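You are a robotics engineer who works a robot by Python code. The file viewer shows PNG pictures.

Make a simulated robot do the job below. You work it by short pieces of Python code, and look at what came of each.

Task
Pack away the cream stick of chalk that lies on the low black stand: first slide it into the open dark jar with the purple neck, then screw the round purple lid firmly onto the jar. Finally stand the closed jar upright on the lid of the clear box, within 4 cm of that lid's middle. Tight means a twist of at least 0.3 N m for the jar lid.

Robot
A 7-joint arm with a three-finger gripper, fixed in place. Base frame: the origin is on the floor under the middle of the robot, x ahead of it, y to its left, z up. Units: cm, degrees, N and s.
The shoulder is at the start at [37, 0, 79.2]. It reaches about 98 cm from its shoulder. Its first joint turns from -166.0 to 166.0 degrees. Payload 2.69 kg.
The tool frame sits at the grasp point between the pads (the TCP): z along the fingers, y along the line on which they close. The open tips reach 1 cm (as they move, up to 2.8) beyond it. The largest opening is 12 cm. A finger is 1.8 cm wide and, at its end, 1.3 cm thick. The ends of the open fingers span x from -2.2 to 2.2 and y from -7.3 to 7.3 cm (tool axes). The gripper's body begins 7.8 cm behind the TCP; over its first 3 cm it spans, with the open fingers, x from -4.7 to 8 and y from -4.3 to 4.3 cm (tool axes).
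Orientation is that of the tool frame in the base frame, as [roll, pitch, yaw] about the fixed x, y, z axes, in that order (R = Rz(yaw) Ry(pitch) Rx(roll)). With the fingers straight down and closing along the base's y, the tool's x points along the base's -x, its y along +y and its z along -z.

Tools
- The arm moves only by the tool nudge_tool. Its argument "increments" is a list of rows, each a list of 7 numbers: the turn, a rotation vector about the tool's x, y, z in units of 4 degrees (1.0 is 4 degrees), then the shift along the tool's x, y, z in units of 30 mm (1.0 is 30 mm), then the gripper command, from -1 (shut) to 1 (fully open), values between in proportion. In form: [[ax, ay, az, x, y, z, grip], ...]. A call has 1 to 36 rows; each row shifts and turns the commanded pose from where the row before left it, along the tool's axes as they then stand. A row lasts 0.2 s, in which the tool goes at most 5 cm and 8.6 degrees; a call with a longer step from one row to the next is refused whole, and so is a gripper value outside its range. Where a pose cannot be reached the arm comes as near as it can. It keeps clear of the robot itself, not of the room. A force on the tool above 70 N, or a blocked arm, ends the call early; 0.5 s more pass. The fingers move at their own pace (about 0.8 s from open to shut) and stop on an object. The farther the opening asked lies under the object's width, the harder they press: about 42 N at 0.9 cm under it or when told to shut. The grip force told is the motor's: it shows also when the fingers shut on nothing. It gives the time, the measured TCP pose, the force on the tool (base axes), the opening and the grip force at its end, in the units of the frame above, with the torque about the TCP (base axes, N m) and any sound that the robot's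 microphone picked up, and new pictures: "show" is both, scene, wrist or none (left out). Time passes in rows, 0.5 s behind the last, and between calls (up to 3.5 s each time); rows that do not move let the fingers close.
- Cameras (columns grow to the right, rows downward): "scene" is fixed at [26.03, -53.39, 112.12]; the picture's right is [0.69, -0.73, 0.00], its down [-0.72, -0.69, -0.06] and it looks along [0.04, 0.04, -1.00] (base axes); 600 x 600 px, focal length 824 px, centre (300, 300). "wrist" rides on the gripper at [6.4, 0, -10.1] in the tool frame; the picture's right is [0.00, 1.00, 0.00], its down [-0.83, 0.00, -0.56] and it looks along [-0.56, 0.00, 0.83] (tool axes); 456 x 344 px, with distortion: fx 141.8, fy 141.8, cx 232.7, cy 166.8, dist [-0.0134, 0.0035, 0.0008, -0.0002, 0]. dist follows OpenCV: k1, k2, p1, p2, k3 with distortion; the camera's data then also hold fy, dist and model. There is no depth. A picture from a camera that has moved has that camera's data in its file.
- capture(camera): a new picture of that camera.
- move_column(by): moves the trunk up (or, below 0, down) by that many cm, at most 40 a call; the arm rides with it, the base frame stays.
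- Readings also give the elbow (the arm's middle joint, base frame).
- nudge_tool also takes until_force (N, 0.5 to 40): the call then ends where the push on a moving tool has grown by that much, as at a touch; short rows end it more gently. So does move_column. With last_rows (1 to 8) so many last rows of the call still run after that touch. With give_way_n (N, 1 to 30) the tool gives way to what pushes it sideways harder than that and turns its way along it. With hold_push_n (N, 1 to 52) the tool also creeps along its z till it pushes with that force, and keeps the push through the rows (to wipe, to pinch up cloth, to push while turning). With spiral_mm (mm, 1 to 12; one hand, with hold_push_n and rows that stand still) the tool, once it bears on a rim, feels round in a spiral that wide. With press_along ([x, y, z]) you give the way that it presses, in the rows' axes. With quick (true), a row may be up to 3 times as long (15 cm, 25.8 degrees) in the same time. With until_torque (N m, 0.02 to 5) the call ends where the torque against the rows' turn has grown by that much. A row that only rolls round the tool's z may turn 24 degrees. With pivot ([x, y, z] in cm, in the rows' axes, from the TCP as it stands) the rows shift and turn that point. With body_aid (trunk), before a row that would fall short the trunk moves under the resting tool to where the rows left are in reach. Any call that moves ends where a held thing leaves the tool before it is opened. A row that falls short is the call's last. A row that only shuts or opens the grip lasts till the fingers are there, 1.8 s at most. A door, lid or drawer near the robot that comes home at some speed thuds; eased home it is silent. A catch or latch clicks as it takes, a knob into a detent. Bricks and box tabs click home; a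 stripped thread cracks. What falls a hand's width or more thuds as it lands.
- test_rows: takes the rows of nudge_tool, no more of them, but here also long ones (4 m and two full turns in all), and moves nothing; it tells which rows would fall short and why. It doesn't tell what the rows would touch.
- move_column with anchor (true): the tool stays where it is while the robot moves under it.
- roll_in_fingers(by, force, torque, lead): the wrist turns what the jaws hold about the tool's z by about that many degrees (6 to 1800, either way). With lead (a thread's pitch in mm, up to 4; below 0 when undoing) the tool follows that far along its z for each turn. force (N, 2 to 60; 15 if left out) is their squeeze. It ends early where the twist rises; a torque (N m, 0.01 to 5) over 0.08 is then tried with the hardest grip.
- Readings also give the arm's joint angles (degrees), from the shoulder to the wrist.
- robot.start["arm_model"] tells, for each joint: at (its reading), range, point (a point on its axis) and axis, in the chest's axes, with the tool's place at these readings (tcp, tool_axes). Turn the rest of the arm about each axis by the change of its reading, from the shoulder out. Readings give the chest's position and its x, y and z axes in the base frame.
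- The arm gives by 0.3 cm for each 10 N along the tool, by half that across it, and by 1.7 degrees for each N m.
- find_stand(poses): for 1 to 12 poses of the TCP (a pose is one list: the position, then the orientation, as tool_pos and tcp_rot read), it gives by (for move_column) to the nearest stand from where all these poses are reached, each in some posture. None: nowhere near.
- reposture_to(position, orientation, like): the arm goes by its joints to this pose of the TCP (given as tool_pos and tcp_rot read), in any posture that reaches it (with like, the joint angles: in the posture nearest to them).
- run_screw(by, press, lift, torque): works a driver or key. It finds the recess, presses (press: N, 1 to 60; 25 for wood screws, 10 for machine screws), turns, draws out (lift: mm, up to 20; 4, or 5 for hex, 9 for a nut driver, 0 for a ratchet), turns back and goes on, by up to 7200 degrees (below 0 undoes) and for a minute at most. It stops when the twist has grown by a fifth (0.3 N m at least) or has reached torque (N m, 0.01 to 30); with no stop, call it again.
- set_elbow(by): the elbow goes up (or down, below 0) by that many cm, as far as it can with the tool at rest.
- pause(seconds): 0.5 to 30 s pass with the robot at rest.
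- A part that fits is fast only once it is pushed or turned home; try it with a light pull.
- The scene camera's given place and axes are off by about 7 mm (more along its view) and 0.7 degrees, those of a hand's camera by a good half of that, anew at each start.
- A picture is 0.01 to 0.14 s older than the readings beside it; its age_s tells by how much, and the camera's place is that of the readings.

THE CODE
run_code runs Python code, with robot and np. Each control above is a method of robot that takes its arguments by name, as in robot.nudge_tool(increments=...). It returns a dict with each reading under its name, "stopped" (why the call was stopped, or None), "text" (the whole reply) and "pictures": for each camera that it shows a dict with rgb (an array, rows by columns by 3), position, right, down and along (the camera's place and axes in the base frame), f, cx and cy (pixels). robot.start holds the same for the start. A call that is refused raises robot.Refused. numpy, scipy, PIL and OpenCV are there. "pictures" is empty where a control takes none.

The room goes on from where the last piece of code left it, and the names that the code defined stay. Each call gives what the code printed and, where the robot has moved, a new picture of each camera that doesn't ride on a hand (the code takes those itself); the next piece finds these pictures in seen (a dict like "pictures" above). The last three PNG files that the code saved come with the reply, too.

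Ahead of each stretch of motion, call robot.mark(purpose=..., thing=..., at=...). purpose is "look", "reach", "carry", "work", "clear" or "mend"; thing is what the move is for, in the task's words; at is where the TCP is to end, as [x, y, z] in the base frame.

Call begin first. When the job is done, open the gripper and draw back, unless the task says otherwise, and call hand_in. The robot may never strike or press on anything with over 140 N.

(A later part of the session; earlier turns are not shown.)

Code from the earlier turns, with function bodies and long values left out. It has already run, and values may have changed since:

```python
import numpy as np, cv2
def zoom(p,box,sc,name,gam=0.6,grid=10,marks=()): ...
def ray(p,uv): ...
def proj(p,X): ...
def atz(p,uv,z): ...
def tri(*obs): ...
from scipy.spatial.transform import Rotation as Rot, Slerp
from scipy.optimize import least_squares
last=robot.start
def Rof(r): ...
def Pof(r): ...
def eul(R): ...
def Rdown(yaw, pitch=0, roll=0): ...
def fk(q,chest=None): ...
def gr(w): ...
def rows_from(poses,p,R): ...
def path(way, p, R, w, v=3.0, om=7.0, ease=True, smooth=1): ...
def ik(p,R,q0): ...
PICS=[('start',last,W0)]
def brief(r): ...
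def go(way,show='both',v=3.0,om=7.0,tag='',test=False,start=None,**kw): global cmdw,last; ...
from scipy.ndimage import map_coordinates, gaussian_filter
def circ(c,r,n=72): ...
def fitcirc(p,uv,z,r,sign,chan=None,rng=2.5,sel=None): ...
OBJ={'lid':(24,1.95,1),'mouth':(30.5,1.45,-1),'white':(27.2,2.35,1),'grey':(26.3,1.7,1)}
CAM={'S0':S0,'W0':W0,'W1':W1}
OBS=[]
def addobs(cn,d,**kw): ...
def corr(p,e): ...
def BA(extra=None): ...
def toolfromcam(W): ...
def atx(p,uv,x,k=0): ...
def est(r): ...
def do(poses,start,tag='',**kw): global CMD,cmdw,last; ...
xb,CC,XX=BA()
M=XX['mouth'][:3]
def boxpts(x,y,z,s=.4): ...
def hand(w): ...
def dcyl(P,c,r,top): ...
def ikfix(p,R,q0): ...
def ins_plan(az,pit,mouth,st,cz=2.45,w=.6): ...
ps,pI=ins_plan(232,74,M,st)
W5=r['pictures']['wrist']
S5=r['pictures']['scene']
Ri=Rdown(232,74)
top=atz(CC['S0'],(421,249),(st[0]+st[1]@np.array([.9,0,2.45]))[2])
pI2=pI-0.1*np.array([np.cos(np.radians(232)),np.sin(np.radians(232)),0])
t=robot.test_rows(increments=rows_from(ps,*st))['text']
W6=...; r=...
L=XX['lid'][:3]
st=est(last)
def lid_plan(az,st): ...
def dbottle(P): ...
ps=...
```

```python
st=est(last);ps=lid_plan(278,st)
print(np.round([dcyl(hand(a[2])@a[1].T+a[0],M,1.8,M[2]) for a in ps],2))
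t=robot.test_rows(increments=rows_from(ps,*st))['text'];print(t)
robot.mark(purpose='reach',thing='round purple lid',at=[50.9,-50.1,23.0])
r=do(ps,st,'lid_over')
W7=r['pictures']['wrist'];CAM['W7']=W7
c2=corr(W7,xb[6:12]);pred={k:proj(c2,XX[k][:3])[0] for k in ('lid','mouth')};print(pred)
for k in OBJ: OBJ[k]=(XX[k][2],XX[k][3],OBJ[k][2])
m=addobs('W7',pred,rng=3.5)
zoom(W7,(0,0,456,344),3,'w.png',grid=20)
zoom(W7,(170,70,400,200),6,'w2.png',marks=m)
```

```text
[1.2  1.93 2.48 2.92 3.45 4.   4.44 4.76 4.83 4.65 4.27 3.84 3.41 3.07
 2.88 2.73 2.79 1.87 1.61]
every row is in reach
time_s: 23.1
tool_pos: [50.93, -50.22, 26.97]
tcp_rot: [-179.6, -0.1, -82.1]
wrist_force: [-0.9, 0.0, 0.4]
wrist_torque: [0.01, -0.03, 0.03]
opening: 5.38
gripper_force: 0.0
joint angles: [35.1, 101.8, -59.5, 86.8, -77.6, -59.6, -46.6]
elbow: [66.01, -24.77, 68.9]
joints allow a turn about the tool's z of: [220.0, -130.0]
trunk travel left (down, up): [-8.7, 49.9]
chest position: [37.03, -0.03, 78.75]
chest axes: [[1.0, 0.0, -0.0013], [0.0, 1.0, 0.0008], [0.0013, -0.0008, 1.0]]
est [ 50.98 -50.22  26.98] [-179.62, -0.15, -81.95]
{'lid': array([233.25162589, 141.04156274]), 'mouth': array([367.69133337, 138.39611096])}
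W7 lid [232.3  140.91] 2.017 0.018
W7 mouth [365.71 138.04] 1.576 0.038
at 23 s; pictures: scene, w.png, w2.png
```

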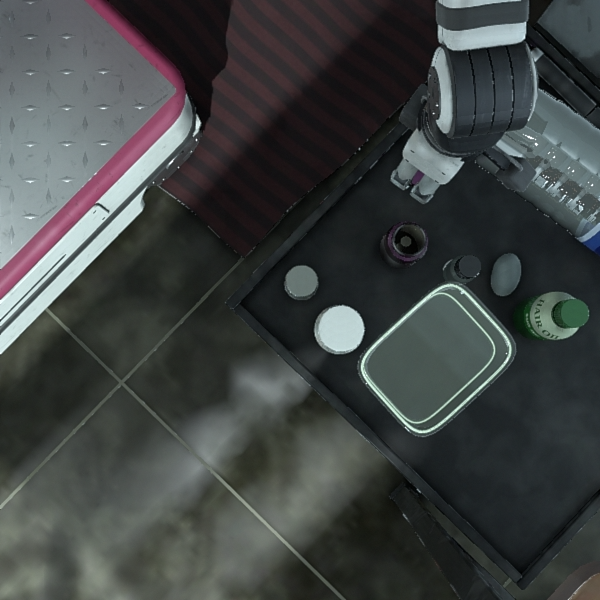

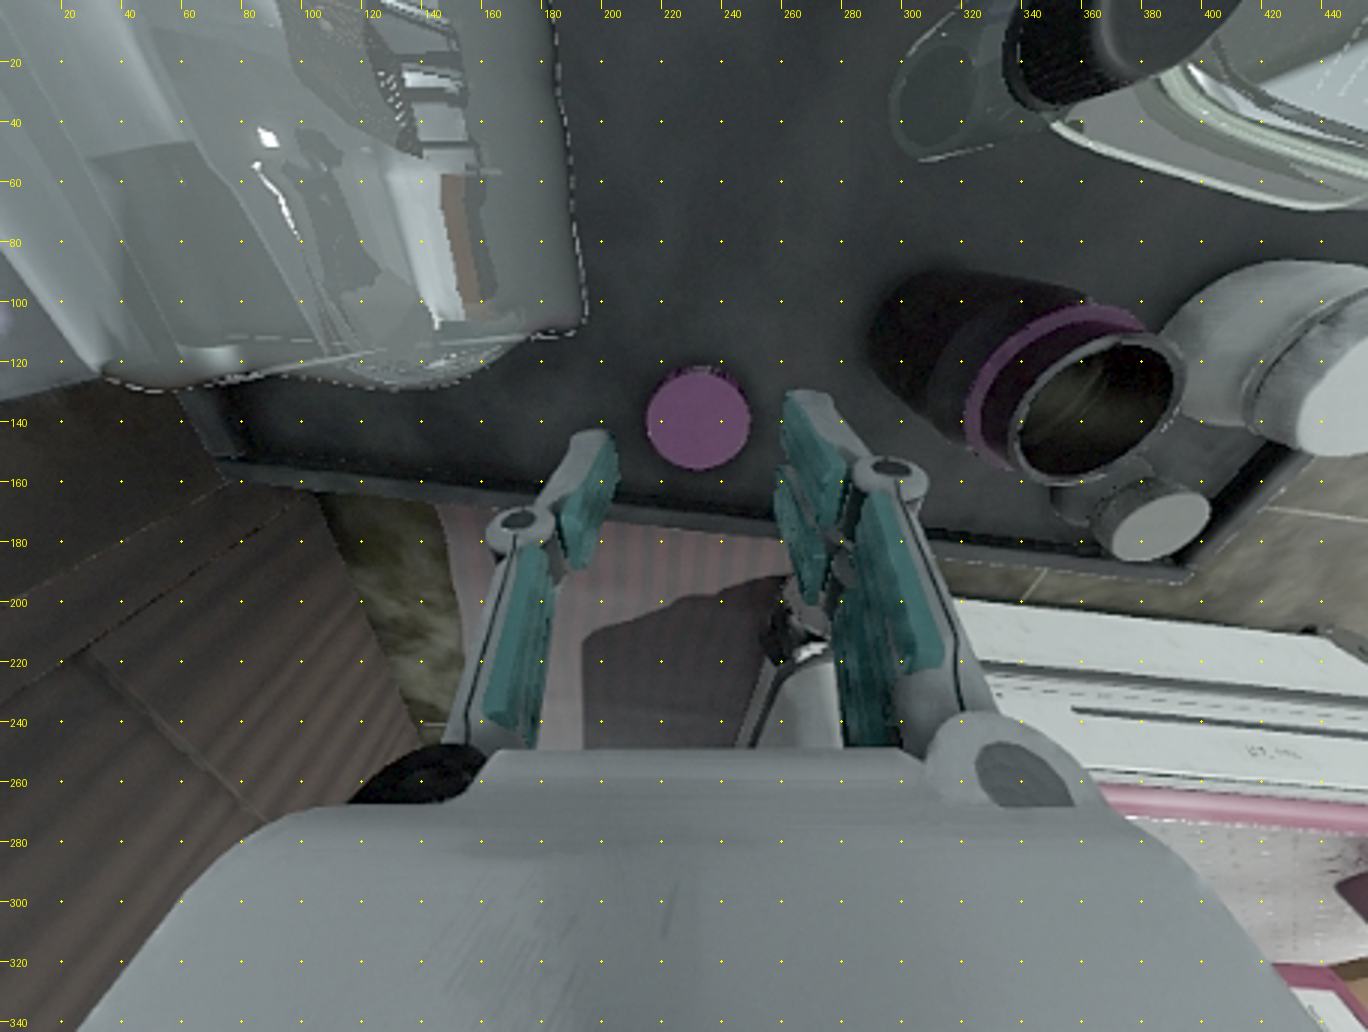

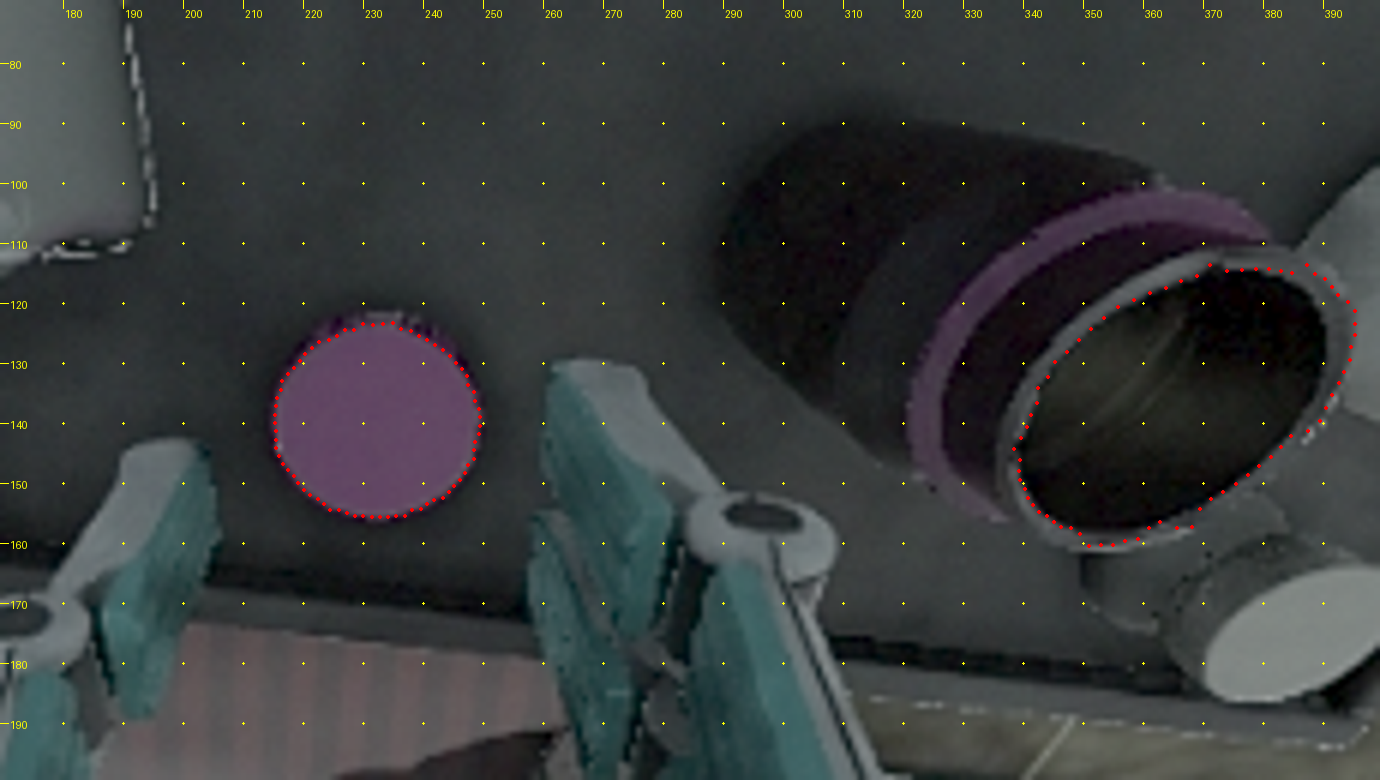

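```python
def fitring(p,uv,z,r,rng=3,sel=None):
    im=p['rgb'].astype(float)[:,:,1];c=atz(p,uv,z)
    for it in range(3):
        P=proj(p,circ(c,r));T=np.roll(P,-1,0)-np.roll(P,1,0);N=np.c_[T[:,1],-T[:,0]];N/=np.linalg.norm(N,axis=1)[:,None]
        s=np.arange(-rng,rng+.01,.1);E=[]
        for a,n in zip(P,N):
            if sel is not None and not sel(a):continue
            f=lambda o:map_coordinates(im,[(a[1]+(s+o)*n[1]),(a[0]+(s+o)*n[0])],order=1)
            d=f(-.5)+f(.5)-f(-2)-f(2);E.append(a+n*s[np.argmax(d)])
        X=np.array([atz(p,e,z) for e in E])
        so=least_squares(lambda v:np.hypot(X[:,0]-v[0],X[:,1]-v[1])-v[2],[c[0],c[1],r],loss='cauchy',f_scale=.04)
        c=np.array([so.x[0],so.x[1],z]);r=so.x[2];rng=1.8
    return proj(p,c)[0],r,np.array(E),np.median(abs(so.fun))
OBS=[o for o in OBS if not(o[0]=='W7' and o[1]=='mouth')]
c,rr,E,e=fitring(W7,(365.7,138),M[2],1.64);print(c,rr,e);OBS.append(('W7','mouth',c,rr*1.55/1.64/(W7['position'][2]-M[2])))
m=list(E)+addobs('W7',{'grey':proj(corr(W7,xb[6:12]),XX['grey'][:3])[0]})
CAM['W5']=W5;CAM['W6']=W6
m5=addobs('W5',{'grey':(304.5,195.5)})
m6=addobs('W6',{'grey':(308.5,180.5)})
m6+=addobs('W6',{'white':(280,146.5)},sel=lambda a:a[1]<146 or a[0]>284)
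m5+=addobs('W5',{'white':(278.5,162.5)},sel=lambda a:a[0]>273)
c,rr,E,e=fitring(W6,(231.3,173.7),M[2],1.64,rng=1.8,sel=lambda a:221<a[0]<242);print(c,rr,e);m6+=list(E)
OBS.append(('W6','mouth',c,rr*1.55/1.64/(W6['position'][2]-M[2])))
OBS.append(('W6','smallcap',np.array([186.6,156.2]),None))
xb,CC,XX=BA(lambda x,C,X:np.array([(X['chalk_far'][2]-21.05)/.15]))
zoom(W6,(160,120,340,220),7,'w.png',marks=m6);zoom(W7,(300,80,440,200),8,'w2.png',marks=m)
st=est(last)
def intool(W,uv,z,e=None):
    # a point seen at uv, at base height z, in the frame of the tool that took the picture
    c=corr(W,xb[6:12]);X=atz(c,uv,z)
    b=toolfromcam(W)[1]@Rot.from_euler('y',-.25,degrees=True).as_matrix();a=W['position']-b@np.array([6.4,0,-10.1])
    return b.T@(X-a)
print(intool(W7,(232.3,140.91),XX['lid'][2]),st[1].T@(XX['lid'][:3]-st[0]))
print(np.round([Rof(r).T@(W['position']-Pof(r)) for t,r,W in PICS],2))
```

```text
[365.4360495  138.02044813] 1.65275100352185 0.03572351641328275
W7 grey [386.03 176.  ] 1.679 0.018
W5 grey [304.58 195.57] 1.674 0.016
W6 grey [309.22 180.46] 1.676 0.02
W6 white [280.35 146.9 ] 2.393 0.024
W5 white [278.12 162.58] 2.37 0.032
[231.31189249 173.64306686] 1.695800877125991 0.057640124153050976
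cost 26.3 scene [ 0.42 -0.09  0.   -0.09  0.51 -0.75] wrist [ 0.06 -0.04 -0.07  0.15 -0.05  0.12] [0.13 0.08 0.09 0.18 0.17 0.18]
chalk_far [ 40.91 -50.92  21.06   1.  ] [0.14 0.09 0.14]
chalk_near [ 41.19 -45.89  21.08   1.  ] [0.13 0.13 0.33]
corner [ 24.91 -44.67  21.07   1.  ] [0.15 0.12 0.24]
green [ 47.49 -70.31  33.98   1.  ] [0.19 0.17 0.3 ]
grey [ 32.37 -49.19  23.73   1.69] [0.12 0.07 0.09]
lid [ 50.98 -49.94  21.34   2.04] [0.12 0.09 0.13]
mouth [ 42.79 -54.4   28.43   1.57] [0.12 0.08 0.08]
smallcap [ 45.29 -60.71  27.67   1.  ] [0.15 0.13 0.18]
white [ 31.55 -55.75  25.21   2.38] [0.13 0.08 0.09]
[-3.06720889e-01  7.13299522e-04  5.64699567e+00] [-2.89643165e-01  1.74631571e-04  5.63850674e+00]
[[ 6.470e+00 -1.100e-01 -1.027e+01]
 [ 6.580e+00 -1.000e-02 -1.014e+01]
 [ 6.440e+00 -7.000e-02 -1.019e+01]
 [ 6.460e+00 -1.000e-01 -1.030e+01]
 [ 6.420e+00 -1.500e-01 -1.022e+01]
 [ 6.570e+00 -1.000e-02 -1.008e+01]
 [ 6.390e+00  5.000e-02 -1.000e+01]
 [ 6.400e+00 -1.300e-01 -1.013e+01]]
at 23 s; pictures: w.png, w2.png
```

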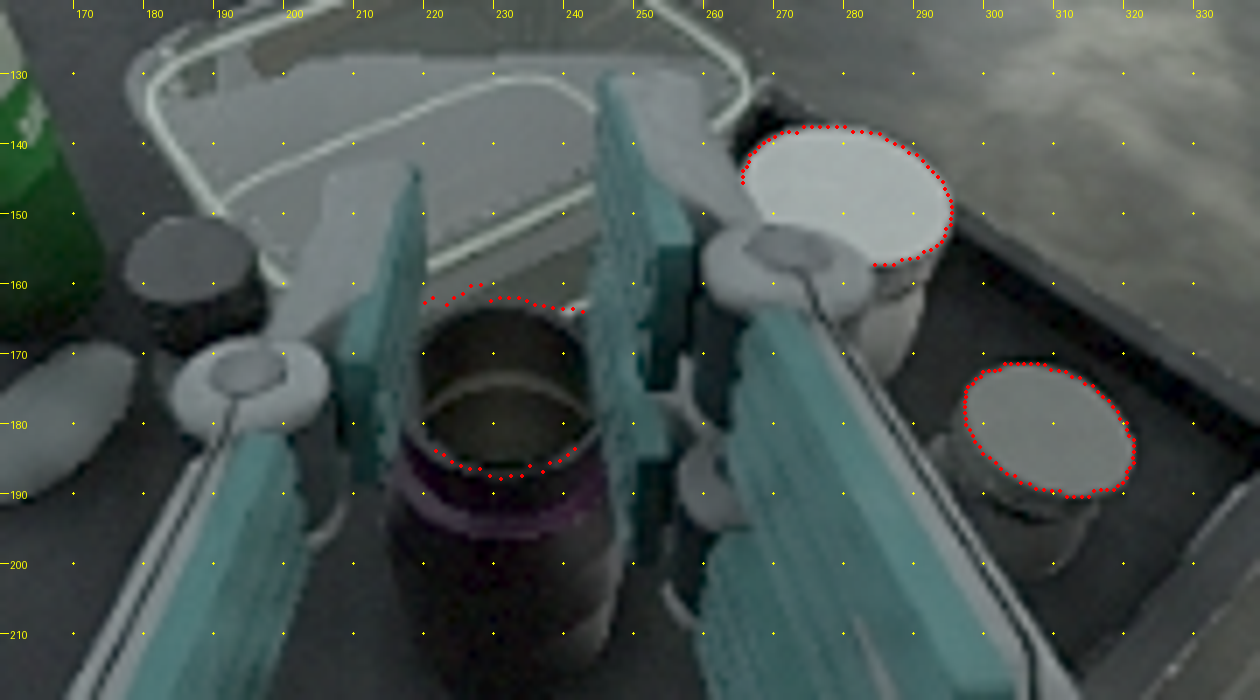

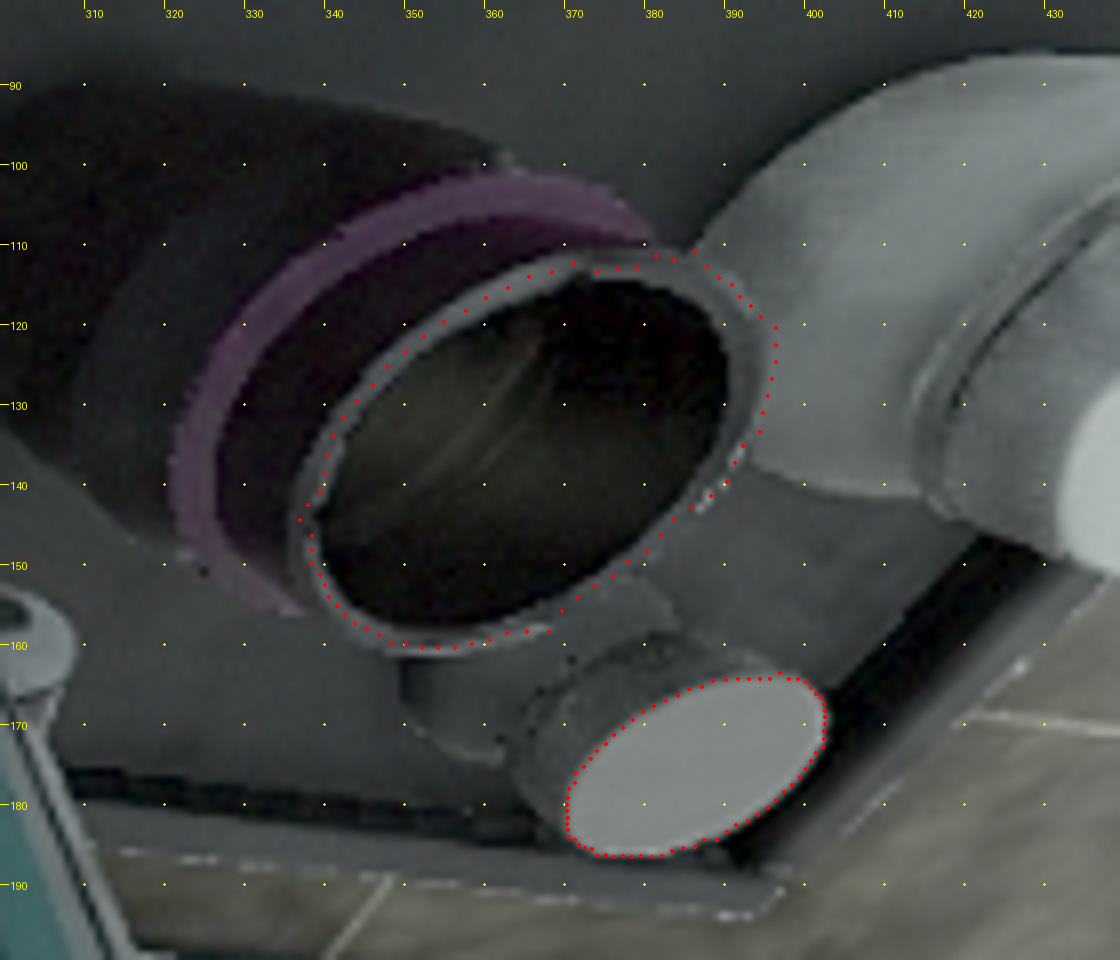

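```python
L=XX['lid'][:3].copy();M=XX['mouth'][:3].copy()
st=est(last);Rl=Rdown(278);pl=np.array([L[0],L[1],22.97])
ps=path([(pl,Rl,5.2)],st[0],st[1],5.5,v=1.1)+[(pl,Rl,4.8),(pl,Rl,0),(pl,Rl,0)]
robot.mark(purpose='reach',thing='round purple lid',at=pl.round(1).tolist())
r=do(ps,st,'lid_grip')
W8=r['pictures']['wrist']
c2=corr(W8,xb[6:12]);c,ar,E,e=fitcirc(W8,proj(c2,L)[0],L[2],2.04,1,chan=[.5,-1,.5]);print(c,ar*(W8['position'][2]-L[2]),e,intool(W8,c,L[2]))
lid_uv=c;lidE=E
zoom(W8,(180,110,290,200),11,'w.png',marks=E)
```

```text
time_s: 25.6
tool_pos: [50.98, -49.99, 22.99]
tcp_rot: [179.6, -0.2, -82.1]
wrist_force: [-0.7, 0.4, -0.7]
mean force: [0.06, 0.11, -0.28]
wrist_torque: [-0.02, -0.04, 0.0]
opening: 4.05
gripper_force: 41.7
joint angles: [37.3, 103.7, -55.2, 82.0, -78.8, -54.0, -45.2]
elbow: [64.71, -25.39, 67.52]
joints allow a turn about the tool's z of: [210.0, -130.0]
trunk travel left (down, up): [-8.7, 49.9]
chest position: [37.05, -0.03, 78.8]
chest axes: [[1.0, 0.0, -0.0013], [0.0, 1.0, 0.0008], [0.0013, -0.0008, 1.0]]
est [ 51.   -50.02  23.02] [179.68, -0.25, -81.9]
[232.46651134 155.07032842] 2.033267224529826 0.03627782681165259 [-0.06051153  0.02535306  1.71534159]
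at 26 s; pictures: scene, w.png
```

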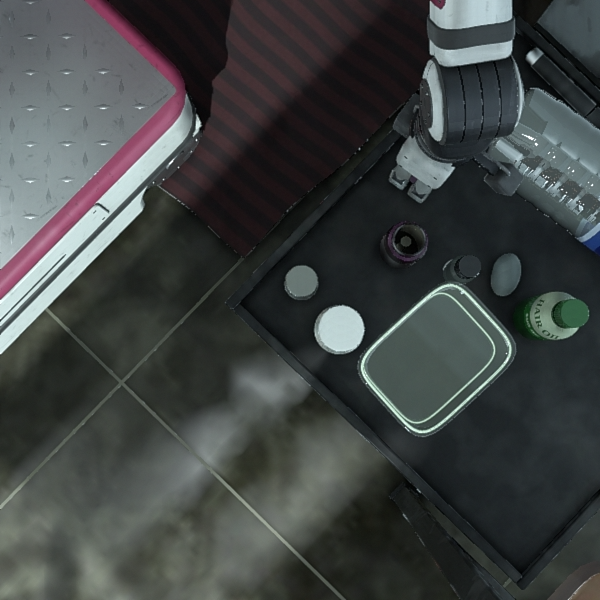

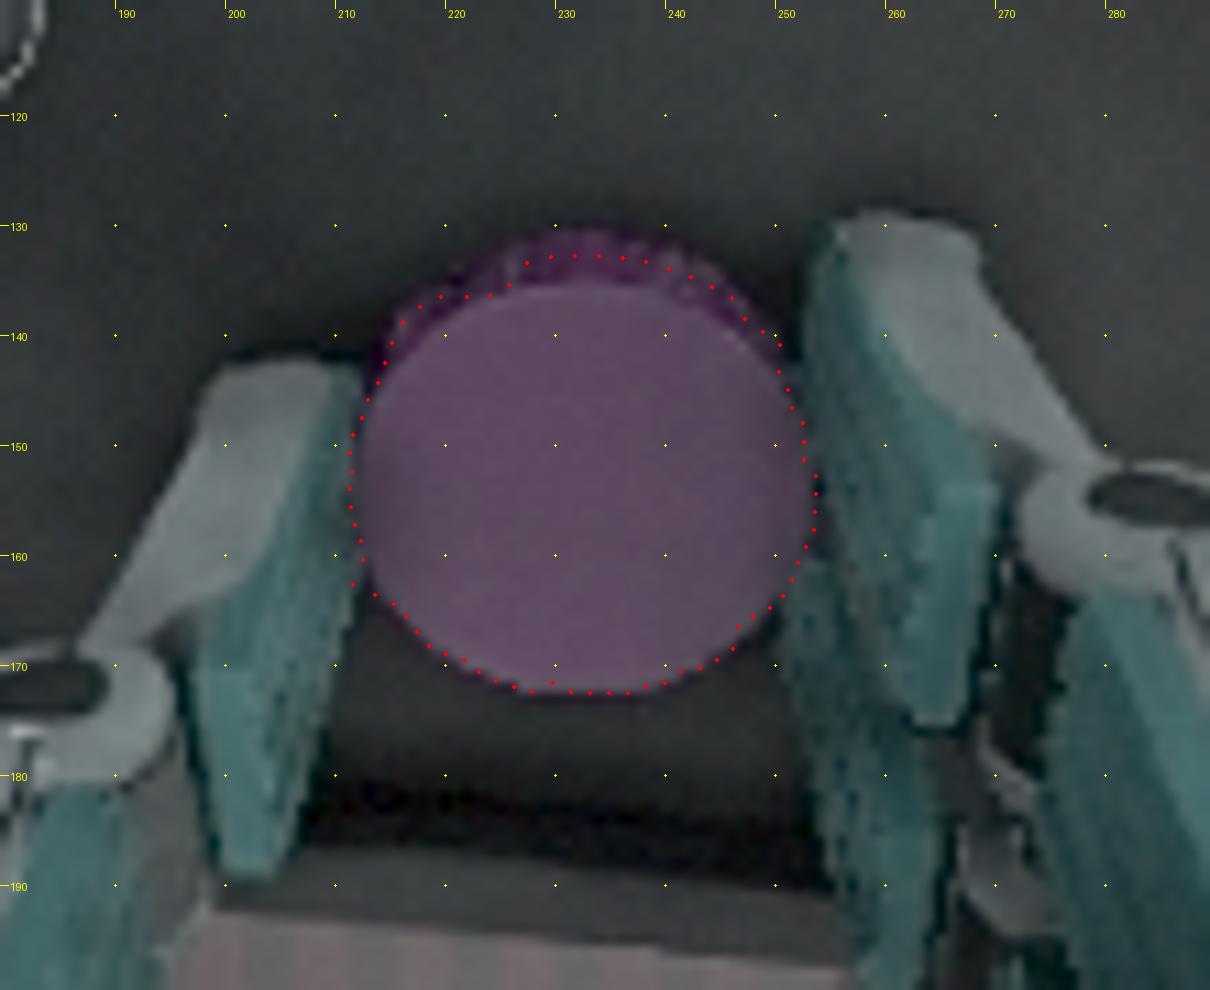

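```python
st=est(last)
def carry_plan(az,st):
    way=[(st[0]+[0,0,2.5],Rdown(283),0),([50.2,-50.4,30.8],Rdown(278+.42*(az-278)),0),([47.3,-52,33.2],Rdown(278+.7*(az-278)),0),([M[0]+.5,M[1]+.3,33.0],Rdown(az-4),0),([M[0],M[1],32.1],Rdown(az),0)]
    return path(way,st[0],st[1],0,v=2.0,om=8)
az=400
for it in range(2):
    ps=carry_plan(az,st);q=np.array(last['joint angles'])
    for a in ps:q,e=ik(a[0],a[1],q)
    print(az,len(ps),q.round(0))
    if it==0: az=round(az+(q[6]+166))
AZ=az
Hl=np.vstack([hand(4.05),circ([0,0,3.0],2.05)])
cl=np.round([dcyl(Hl@a[1].T+a[0],M,2.2,M[2]) for a in ps],2);cb=np.round([dbottle(Hl@a[1].T+a[0]) for a in ps],2);print(cl,cb)
t=robot.test_rows(increments=rows_from(ps,*st))['text'];print(t)
if 'every' in t and cl.min()>.55 and cb.min()>1:
    robot.mark(purpose='carry',thing='round purple lid onto the jar',at=[round(M[0],1),round(M[1],1),30.8])
    r=do(ps,st,'lid_hover')
    W9=r['pictures']['wrist'];c2=corr(W9,xb[6:12])
    mk=list(proj(c2,circ(M+[0,0,-1.2],2.03,40)))+list(proj(c2,circ(M,1.73,40)))+list(proj(c2,circ([M[0],M[1],20],2.15,40)))
    zoom(W9,(180,90,290,190),11,'w.png',marks=mk);zoom(W9,(0,0,456,344),3,'w2.png',grid=20)
```

```text
400 17 [  41.  108.  -75.   86.  -73.  -75. -172.]
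394 17 [  43.  102.  -69.   86.  -78.  -68. -168.]
[2.03 2.16 2.25 2.15 2.14 2.43 2.26 1.74 1.17 1.09 1.49 1.75 1.72 1.67
 1.59 1.31 0.67] [3.67 4.03 4.24 4.26 4.35 4.52 4.79 5.19 5.74 6.38 6.95 7.55 8.14 8.69
 9.26 9.67 9.9 ]
every row is in reach
time_s: 29.4
tool_pos: [42.8, -54.14, 32.03]
tcp_rot: [180.0, -0.3, 33.8]
wrist_force: [-0.2, 0.2, -1.1]
wrist_torque: [-0.02, 0.0, 0.01]
opening: 4.0
gripper_force: 41.8
joint angles: [43.2, 101.9, -68.3, 86.6, -78.4, -68.4, -168.2]
elbow: [62.28, -28.77, 69.39]
joints allow a turn about the tool's z of: [340.0, -10.0]
trunk travel left (down, up): [-8.7, 49.9]
chest position: [37.04, -0.03, 78.82]
chest axes: [[1.0, 0.0001, -0.0012], [-0.0001, 1.0, 0.0009], [0.0012, -0.0009, 1.0]]
est [ 42.81 -54.13  32.07] [-179.97, -0.34, 33.91]
at 29 s; pictures: scene, w.png, w2.png
```

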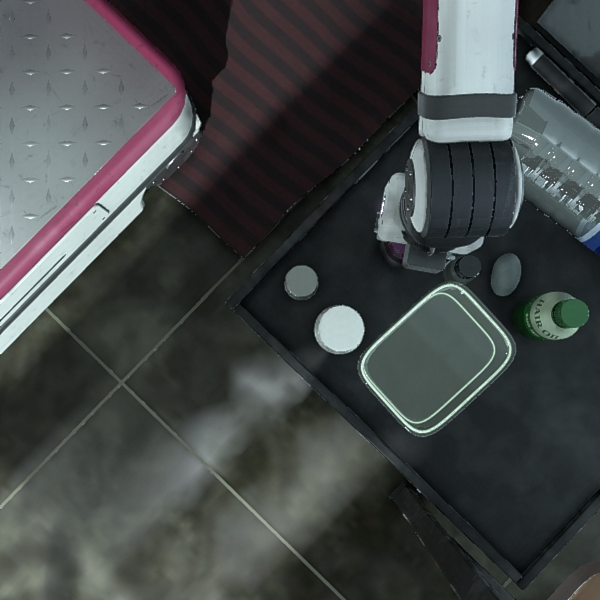

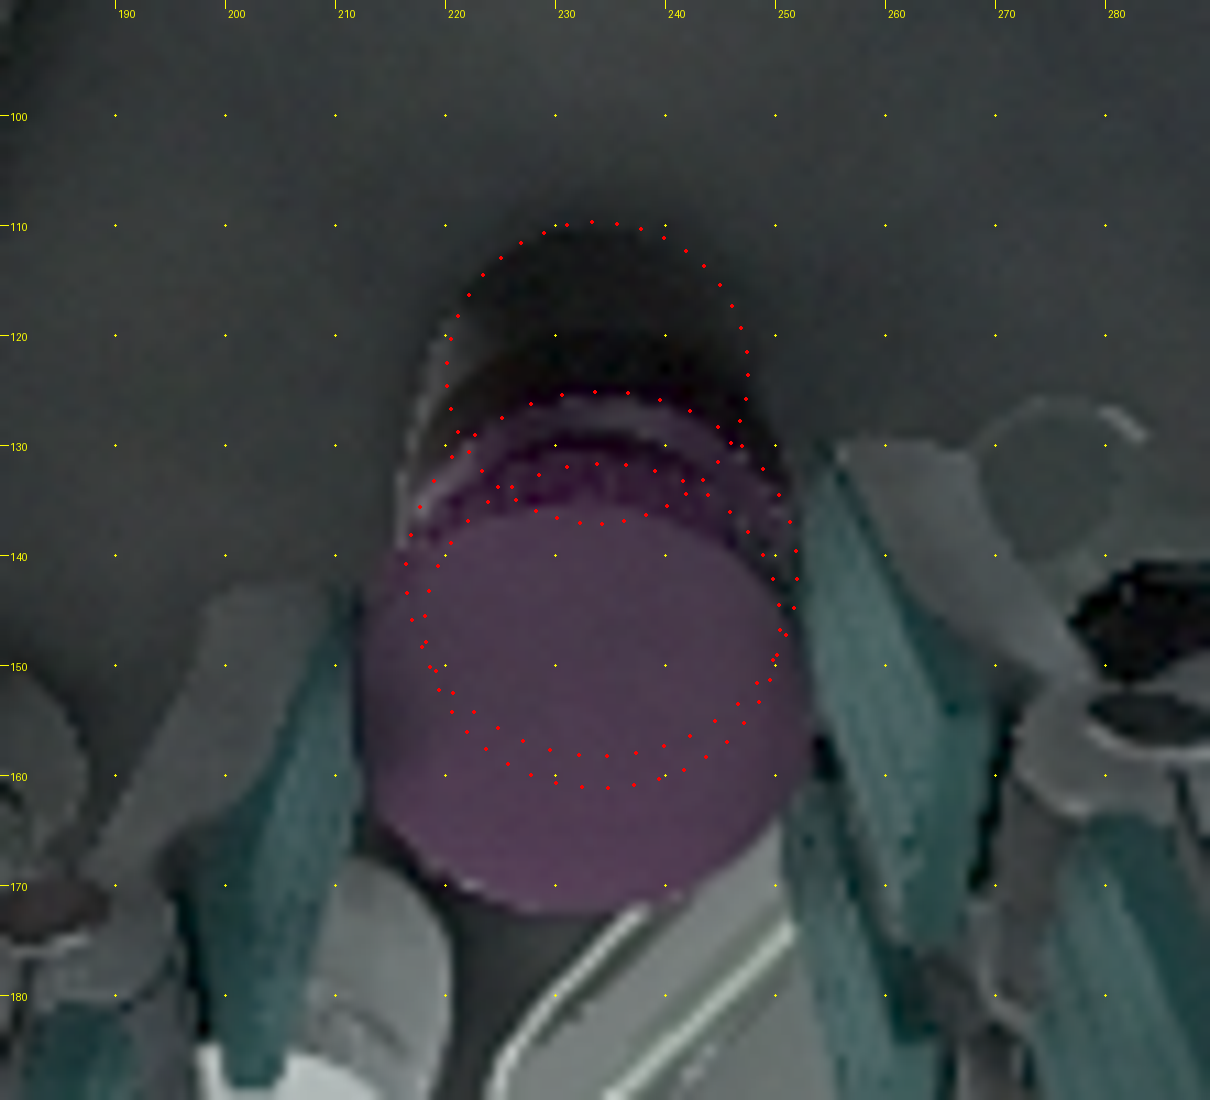

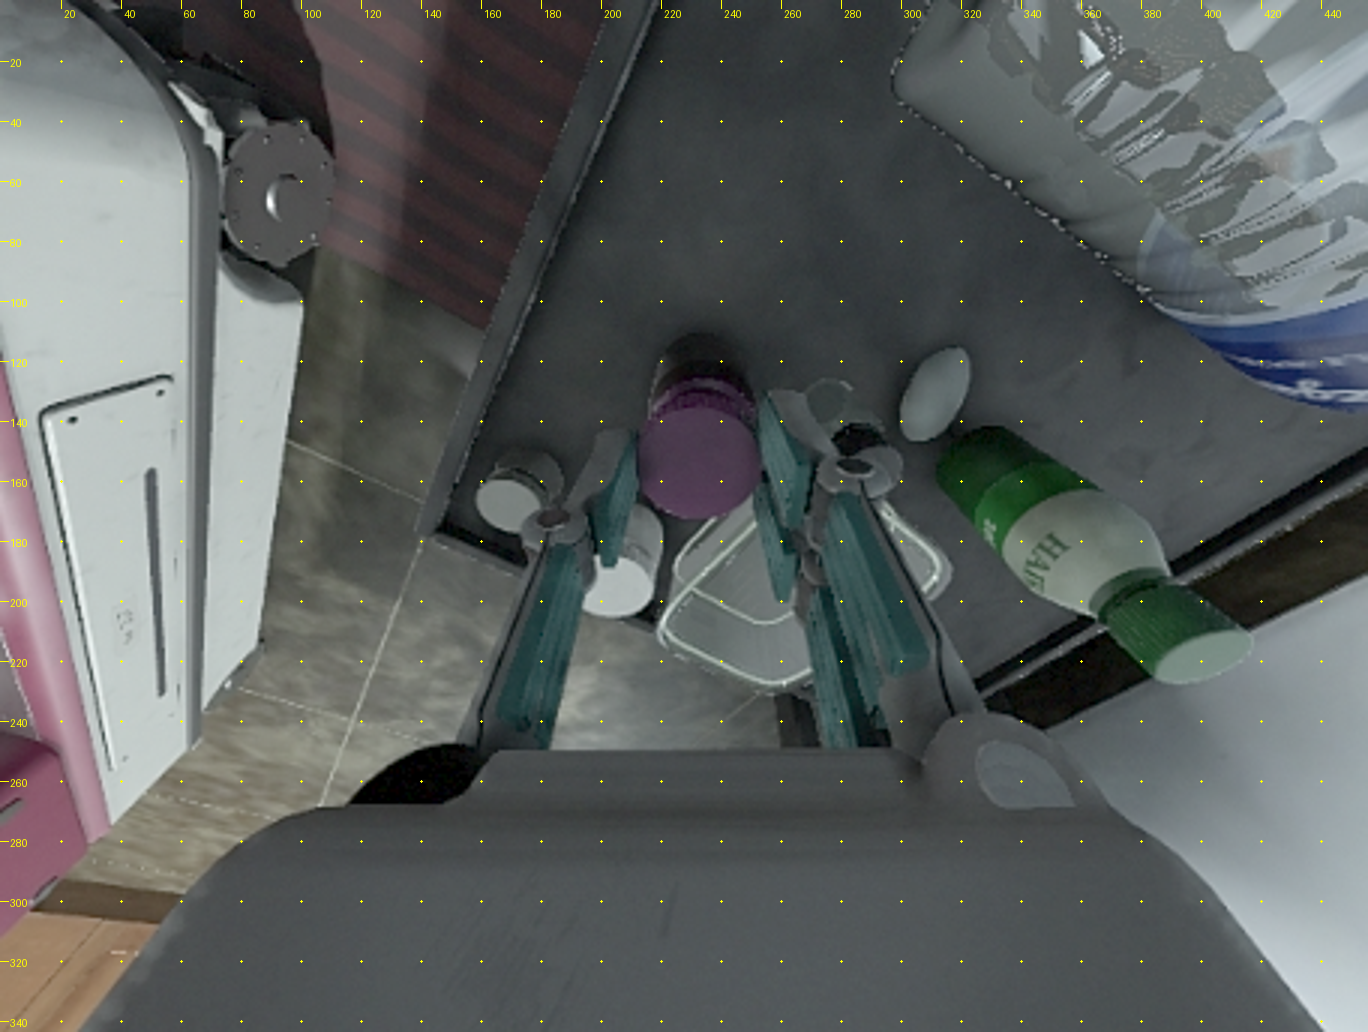

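```python
CAM['W9']=W9
for k in OBJ: OBJ[k]=(XX[k][2],XX[k][3],OBJ[k][2])
m=addobs('W9',{'grey':proj(corr(W9,xb[6:12]),XX['grey'][:3])[0]},sel=lambda a:a[0]<177 or a[1]<167)
m+=addobs('W9',{'white':proj(corr(W9,xb[6:12]),XX['white'][:3])[0]},sel=lambda a:a[1]>190 and a[0]>196 or a[0]>208)
xb,CC,XX=BA(lambda x,C,X:np.array([(X['chalk_far'][2]-21.05)/.15]))
M=XX['mouth'][:3].copy();st=est(last)
zl=XX['lid'][2]+st[0][2]-23.02
c,ar,E,e=fitcirc(W9,(232.4,155.6),zl,2.0,1,chan=[.5,-1,.5],sel=lambda a:a[1]>145);print(c,ar*(W9['position'][2]-zl),e,intool(W9,c,zl))
c8,ar,E8,e=fitcirc(W8,(232.4,155.6),XX['lid'][2],2.0,1,chan=[1,0,0]);print(c8,ar*(W8['position'][2]-XX['lid'][2]),e,intool(W8,c8,XX['lid'][2]))
print('jar in tool',intool(W9,proj(CC['W9'],M)[0],M[2]),st[1].T@(M-st[0]))
c2=CC['W9'];mk=list(proj(c2,circ(M+[0,0,-1.2],2.02,40)))+list(E8)
zoom(W9,(200,105,265,180),16,'w.png',marks=mk,gam=.5)
mk=list(proj(CC['W7'],circ(M+[0,0,-1.2],2.02,60)))+list(proj(CC['W7'],circ(M,1.73,60)))+list(proj(CC['W7'],circ([M[0],M[1],20],2.15,40)))
zoom(W7,(280,80,410,170),9,'w2.png',marks=mk,gam=.5)
```

```text
W9 grey [169.27 168.5 ] 1.677 0.023
W9 white [202.55 195.27] 2.403 0.044
cost 27.1 scene [ 0.41 -0.09 -0.06 -0.12  0.51 -0.7 ] wrist [ 0.08 -0.07 -0.08  0.17 -0.07  0.17] [0.08 0.07 0.08 0.15 0.16 0.16]
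chalk_far [ 40.87 -50.95  21.05   1.  ] [0.09 0.08 0.14]
chalk_near [ 41.16 -45.91  21.06   1.  ] [0.1  0.12 0.33]
corner [ 24.87 -44.67  21.06   1.  ] [0.12 0.11 0.24]
green [ 47.44 -70.35  33.98   1.  ] [0.15 0.16 0.3 ]
grey [ 32.33 -49.21  23.72   1.69] [0.07 0.05 0.09]
lid [ 50.95 -49.98  21.32   2.04] [0.07 0.07 0.12]
mouth [ 42.76 -54.43  28.42   1.57] [0.07 0.05 0.08]
smallcap [ 45.25 -60.74  27.67   1.  ] [0.1  0.11 0.17]
white [ 31.51 -55.77  25.21   2.38] [0.08 0.05 0.09]
[232.54083329 155.35393597] 2.0144559953704637 0.0213772306634763 [-0.06764179  0.0559315   1.73580899]
[232.5740484  155.40376342] 2.00829288438172 0.0189757228207057 [-0.07105579  0.0590709   1.73240776]
jar in tool [-0.27919554  0.22143443  3.68351566] [-0.22623621  0.21842366  3.64493204]
at 29 s; pictures: w.png, w2.png
```

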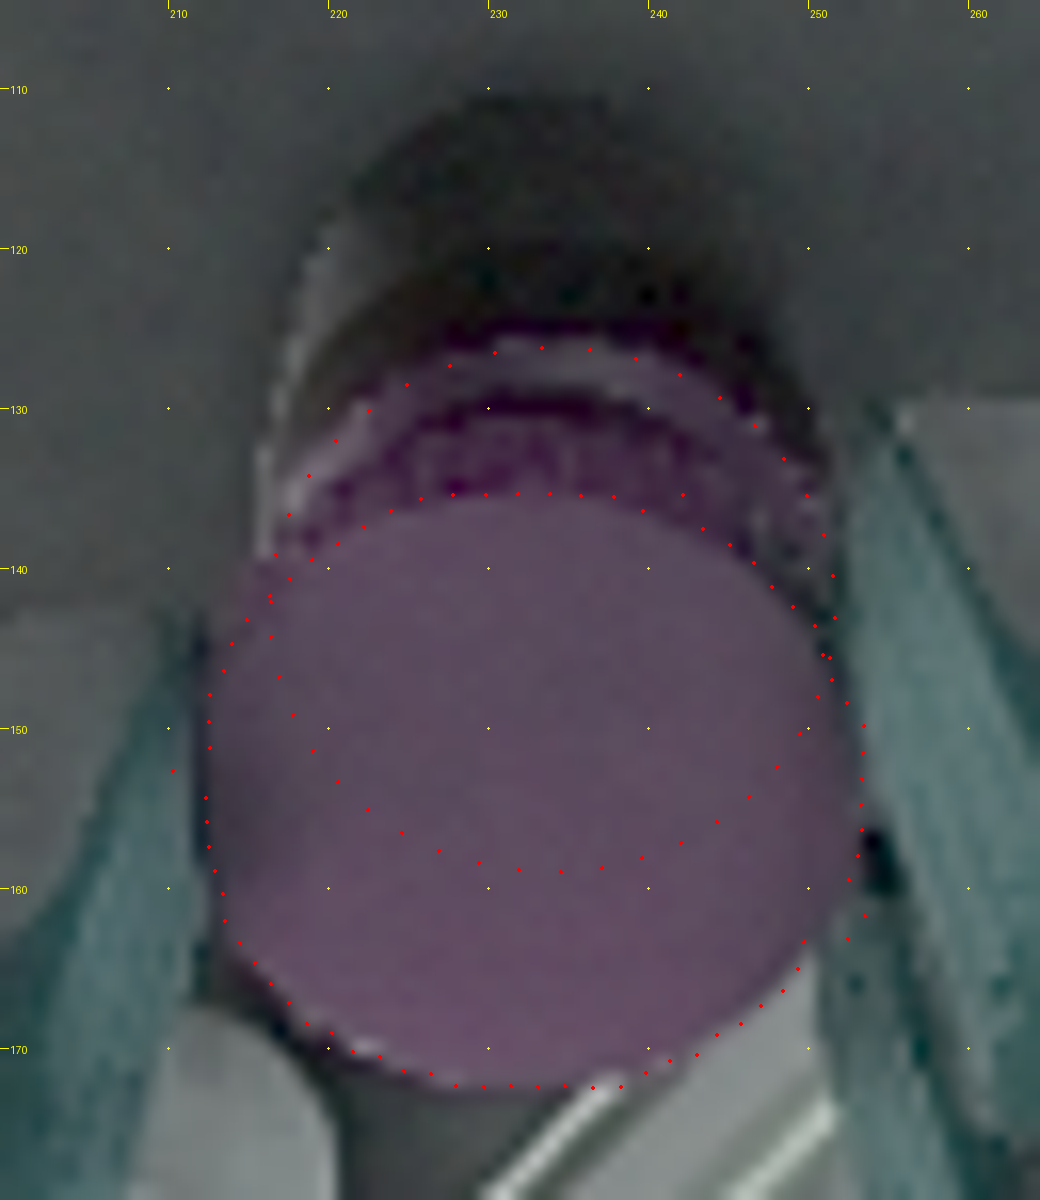

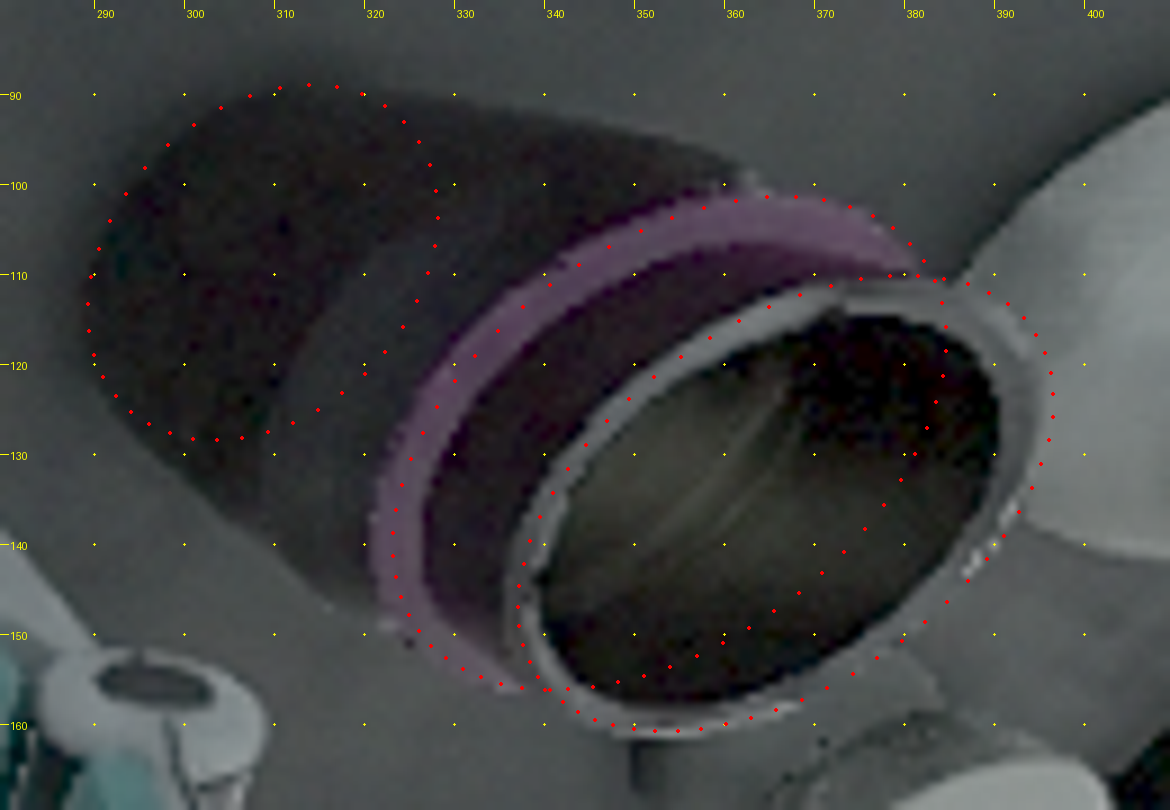

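```python
st=est(last);Rs=Rot.from_euler('xyz',[179.85,-.2,33.9],degrees=True).as_matrix()
pc=st[0]+st[1]@np.array([-.13,.16,0])
ps=[(np.array([pc[0],pc[1],z]),Rs,0) for z in np.arange(31.85,30.1,-.15)]
robot.mark(purpose='carry',thing='round purple lid onto the jar',at=[round(pc[0],1),round(pc[1],1),30.7])
r=do(ps,st,'lid_set',until_force=5)
W10=r['pictures']['wrist']
zoom(W10,(200,105,265,180),16,'w.png',marks=E8,gam=.5)
```

```text
time_s: 32.1
tool_pos: [42.87, -54.64, 30.68]
tcp_rot: [-179.8, -0.3, 33.6]
wrist_force: [0.2, 0.5, 0.9]
wrist_torque: [0.02, -0.01, 0.01]
opening: 4.0
gripper_force: 41.7
joint angles: [44.2, 103.0, -67.7, 84.2, -78.2, -67.3, -167.0]
elbow: [61.51, -28.87, 68.44]
joints allow a turn about the tool's z of: [340.0, -10.0]
trunk travel left (down, up): [-8.7, 49.9]
chest position: [37.04, -0.03, 78.82]
chest axes: [[1.0, 0.0, -0.0012], [0.0, 1.0, 0.0009], [0.0012, -0.0009, 1.0]]
stopped in row 11: the force on the tool changed by as much as was asked; the commanded pose now lies on the row's line, as far along as the tool got
est [ 42.88 -54.65  30.72] [-179.86, -0.34, 33.77]
at 32 s; pictures: scene, w.png
```

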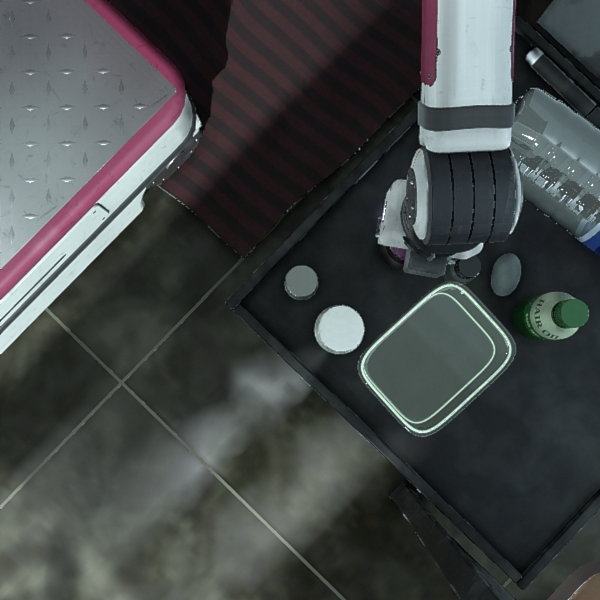

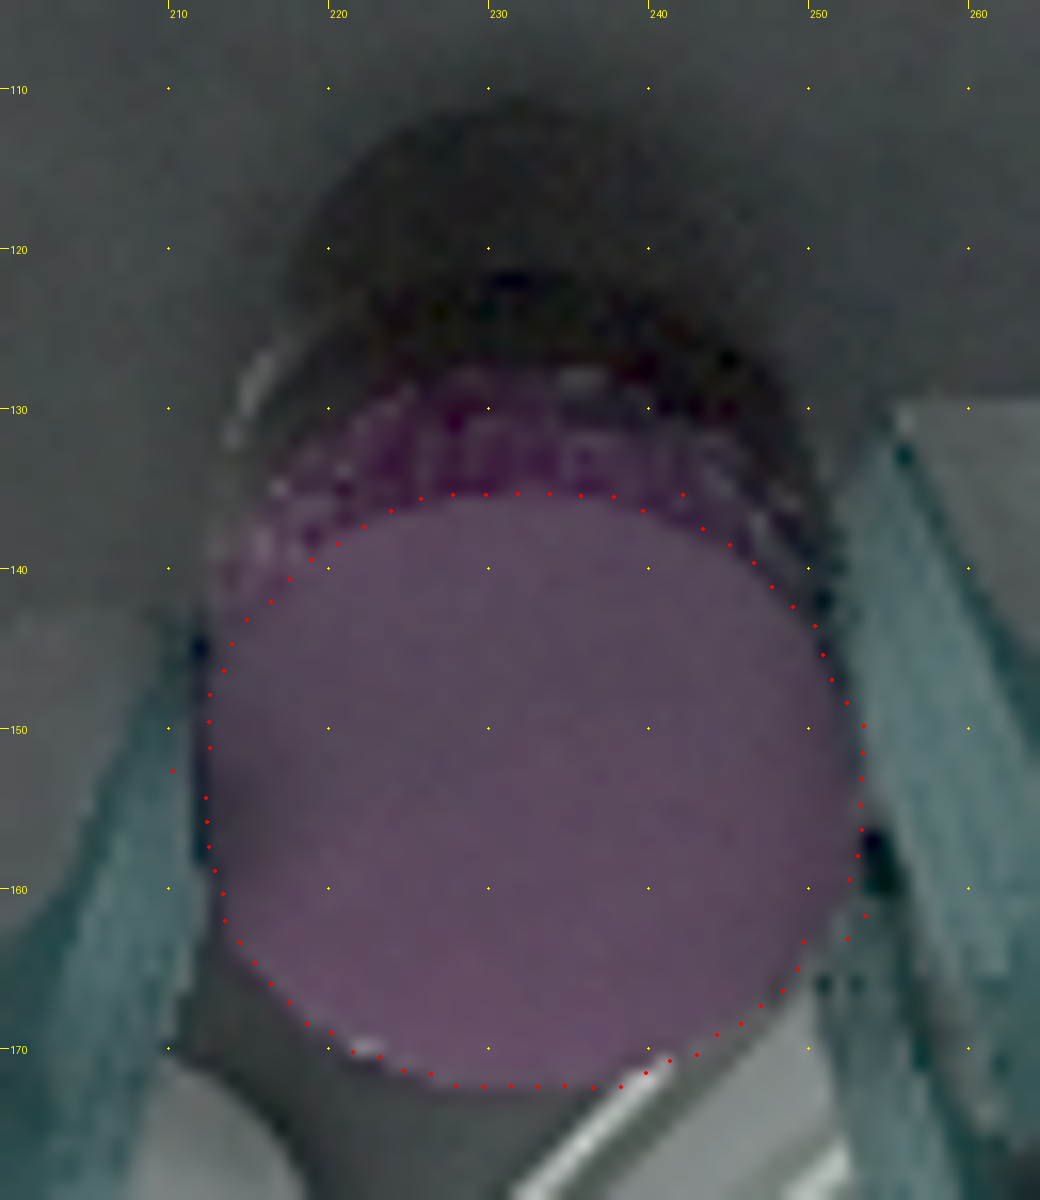

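```python
def raw(rows,tag,**kw):
    global last
    r=robot.nudge_tool(increments=rows,show='both',**kw);last=r
    PICS.append((tag,r,r['pictures']['wrist']));print(r['text']);e=est(r);print('est',e[0].round(2),eul(e[1]));return r
robot.mark(purpose='work',thing='screw the round purple lid onto the jar',at=[42.8,-54.5,30.4])
rows=[[0,0,2,0,-.025,0,-1]]+[[0,0,4,0,0,0,-1]]*11
r=raw(rows,'turn1',hold_push_n=10,until_torque=.25)
W11=r['pictures']['wrist']
zoom(W11,(200,105,265,180),16,'w.png',marks=E8,gam=.5)
```

```text
time_s: 35.0
tool_pos: [42.73, -54.49, 30.54]
tcp_rot: [-179.9, -0.2, -150.0]
wrist_force: [0.7, -0.9, 5.6]
wrist_torque: [-0.04, 0.05, 0.02]
opening: 4.0
gripper_force: 41.5
joint angles: [48.4, 95.0, -56.8, 84.3, -87.6, -56.3, 15.1]
elbow: [60.49, -31.05, 73.44]
joints allow a turn about the tool's z of: [150.0, -190.0]
trunk travel left (down, up): [-8.7, 49.9]
chest position: [37.03, -0.02, 78.82]
chest axes: [[1.0, 0.0, -0.001], [0.0, 1.0, 0.0007], [0.001, -0.0007, 1.0]]
est [ 42.69 -54.56  30.58] [-179.91, -0.2, -149.87]
at 35 s; pictures: scene, w.png
```

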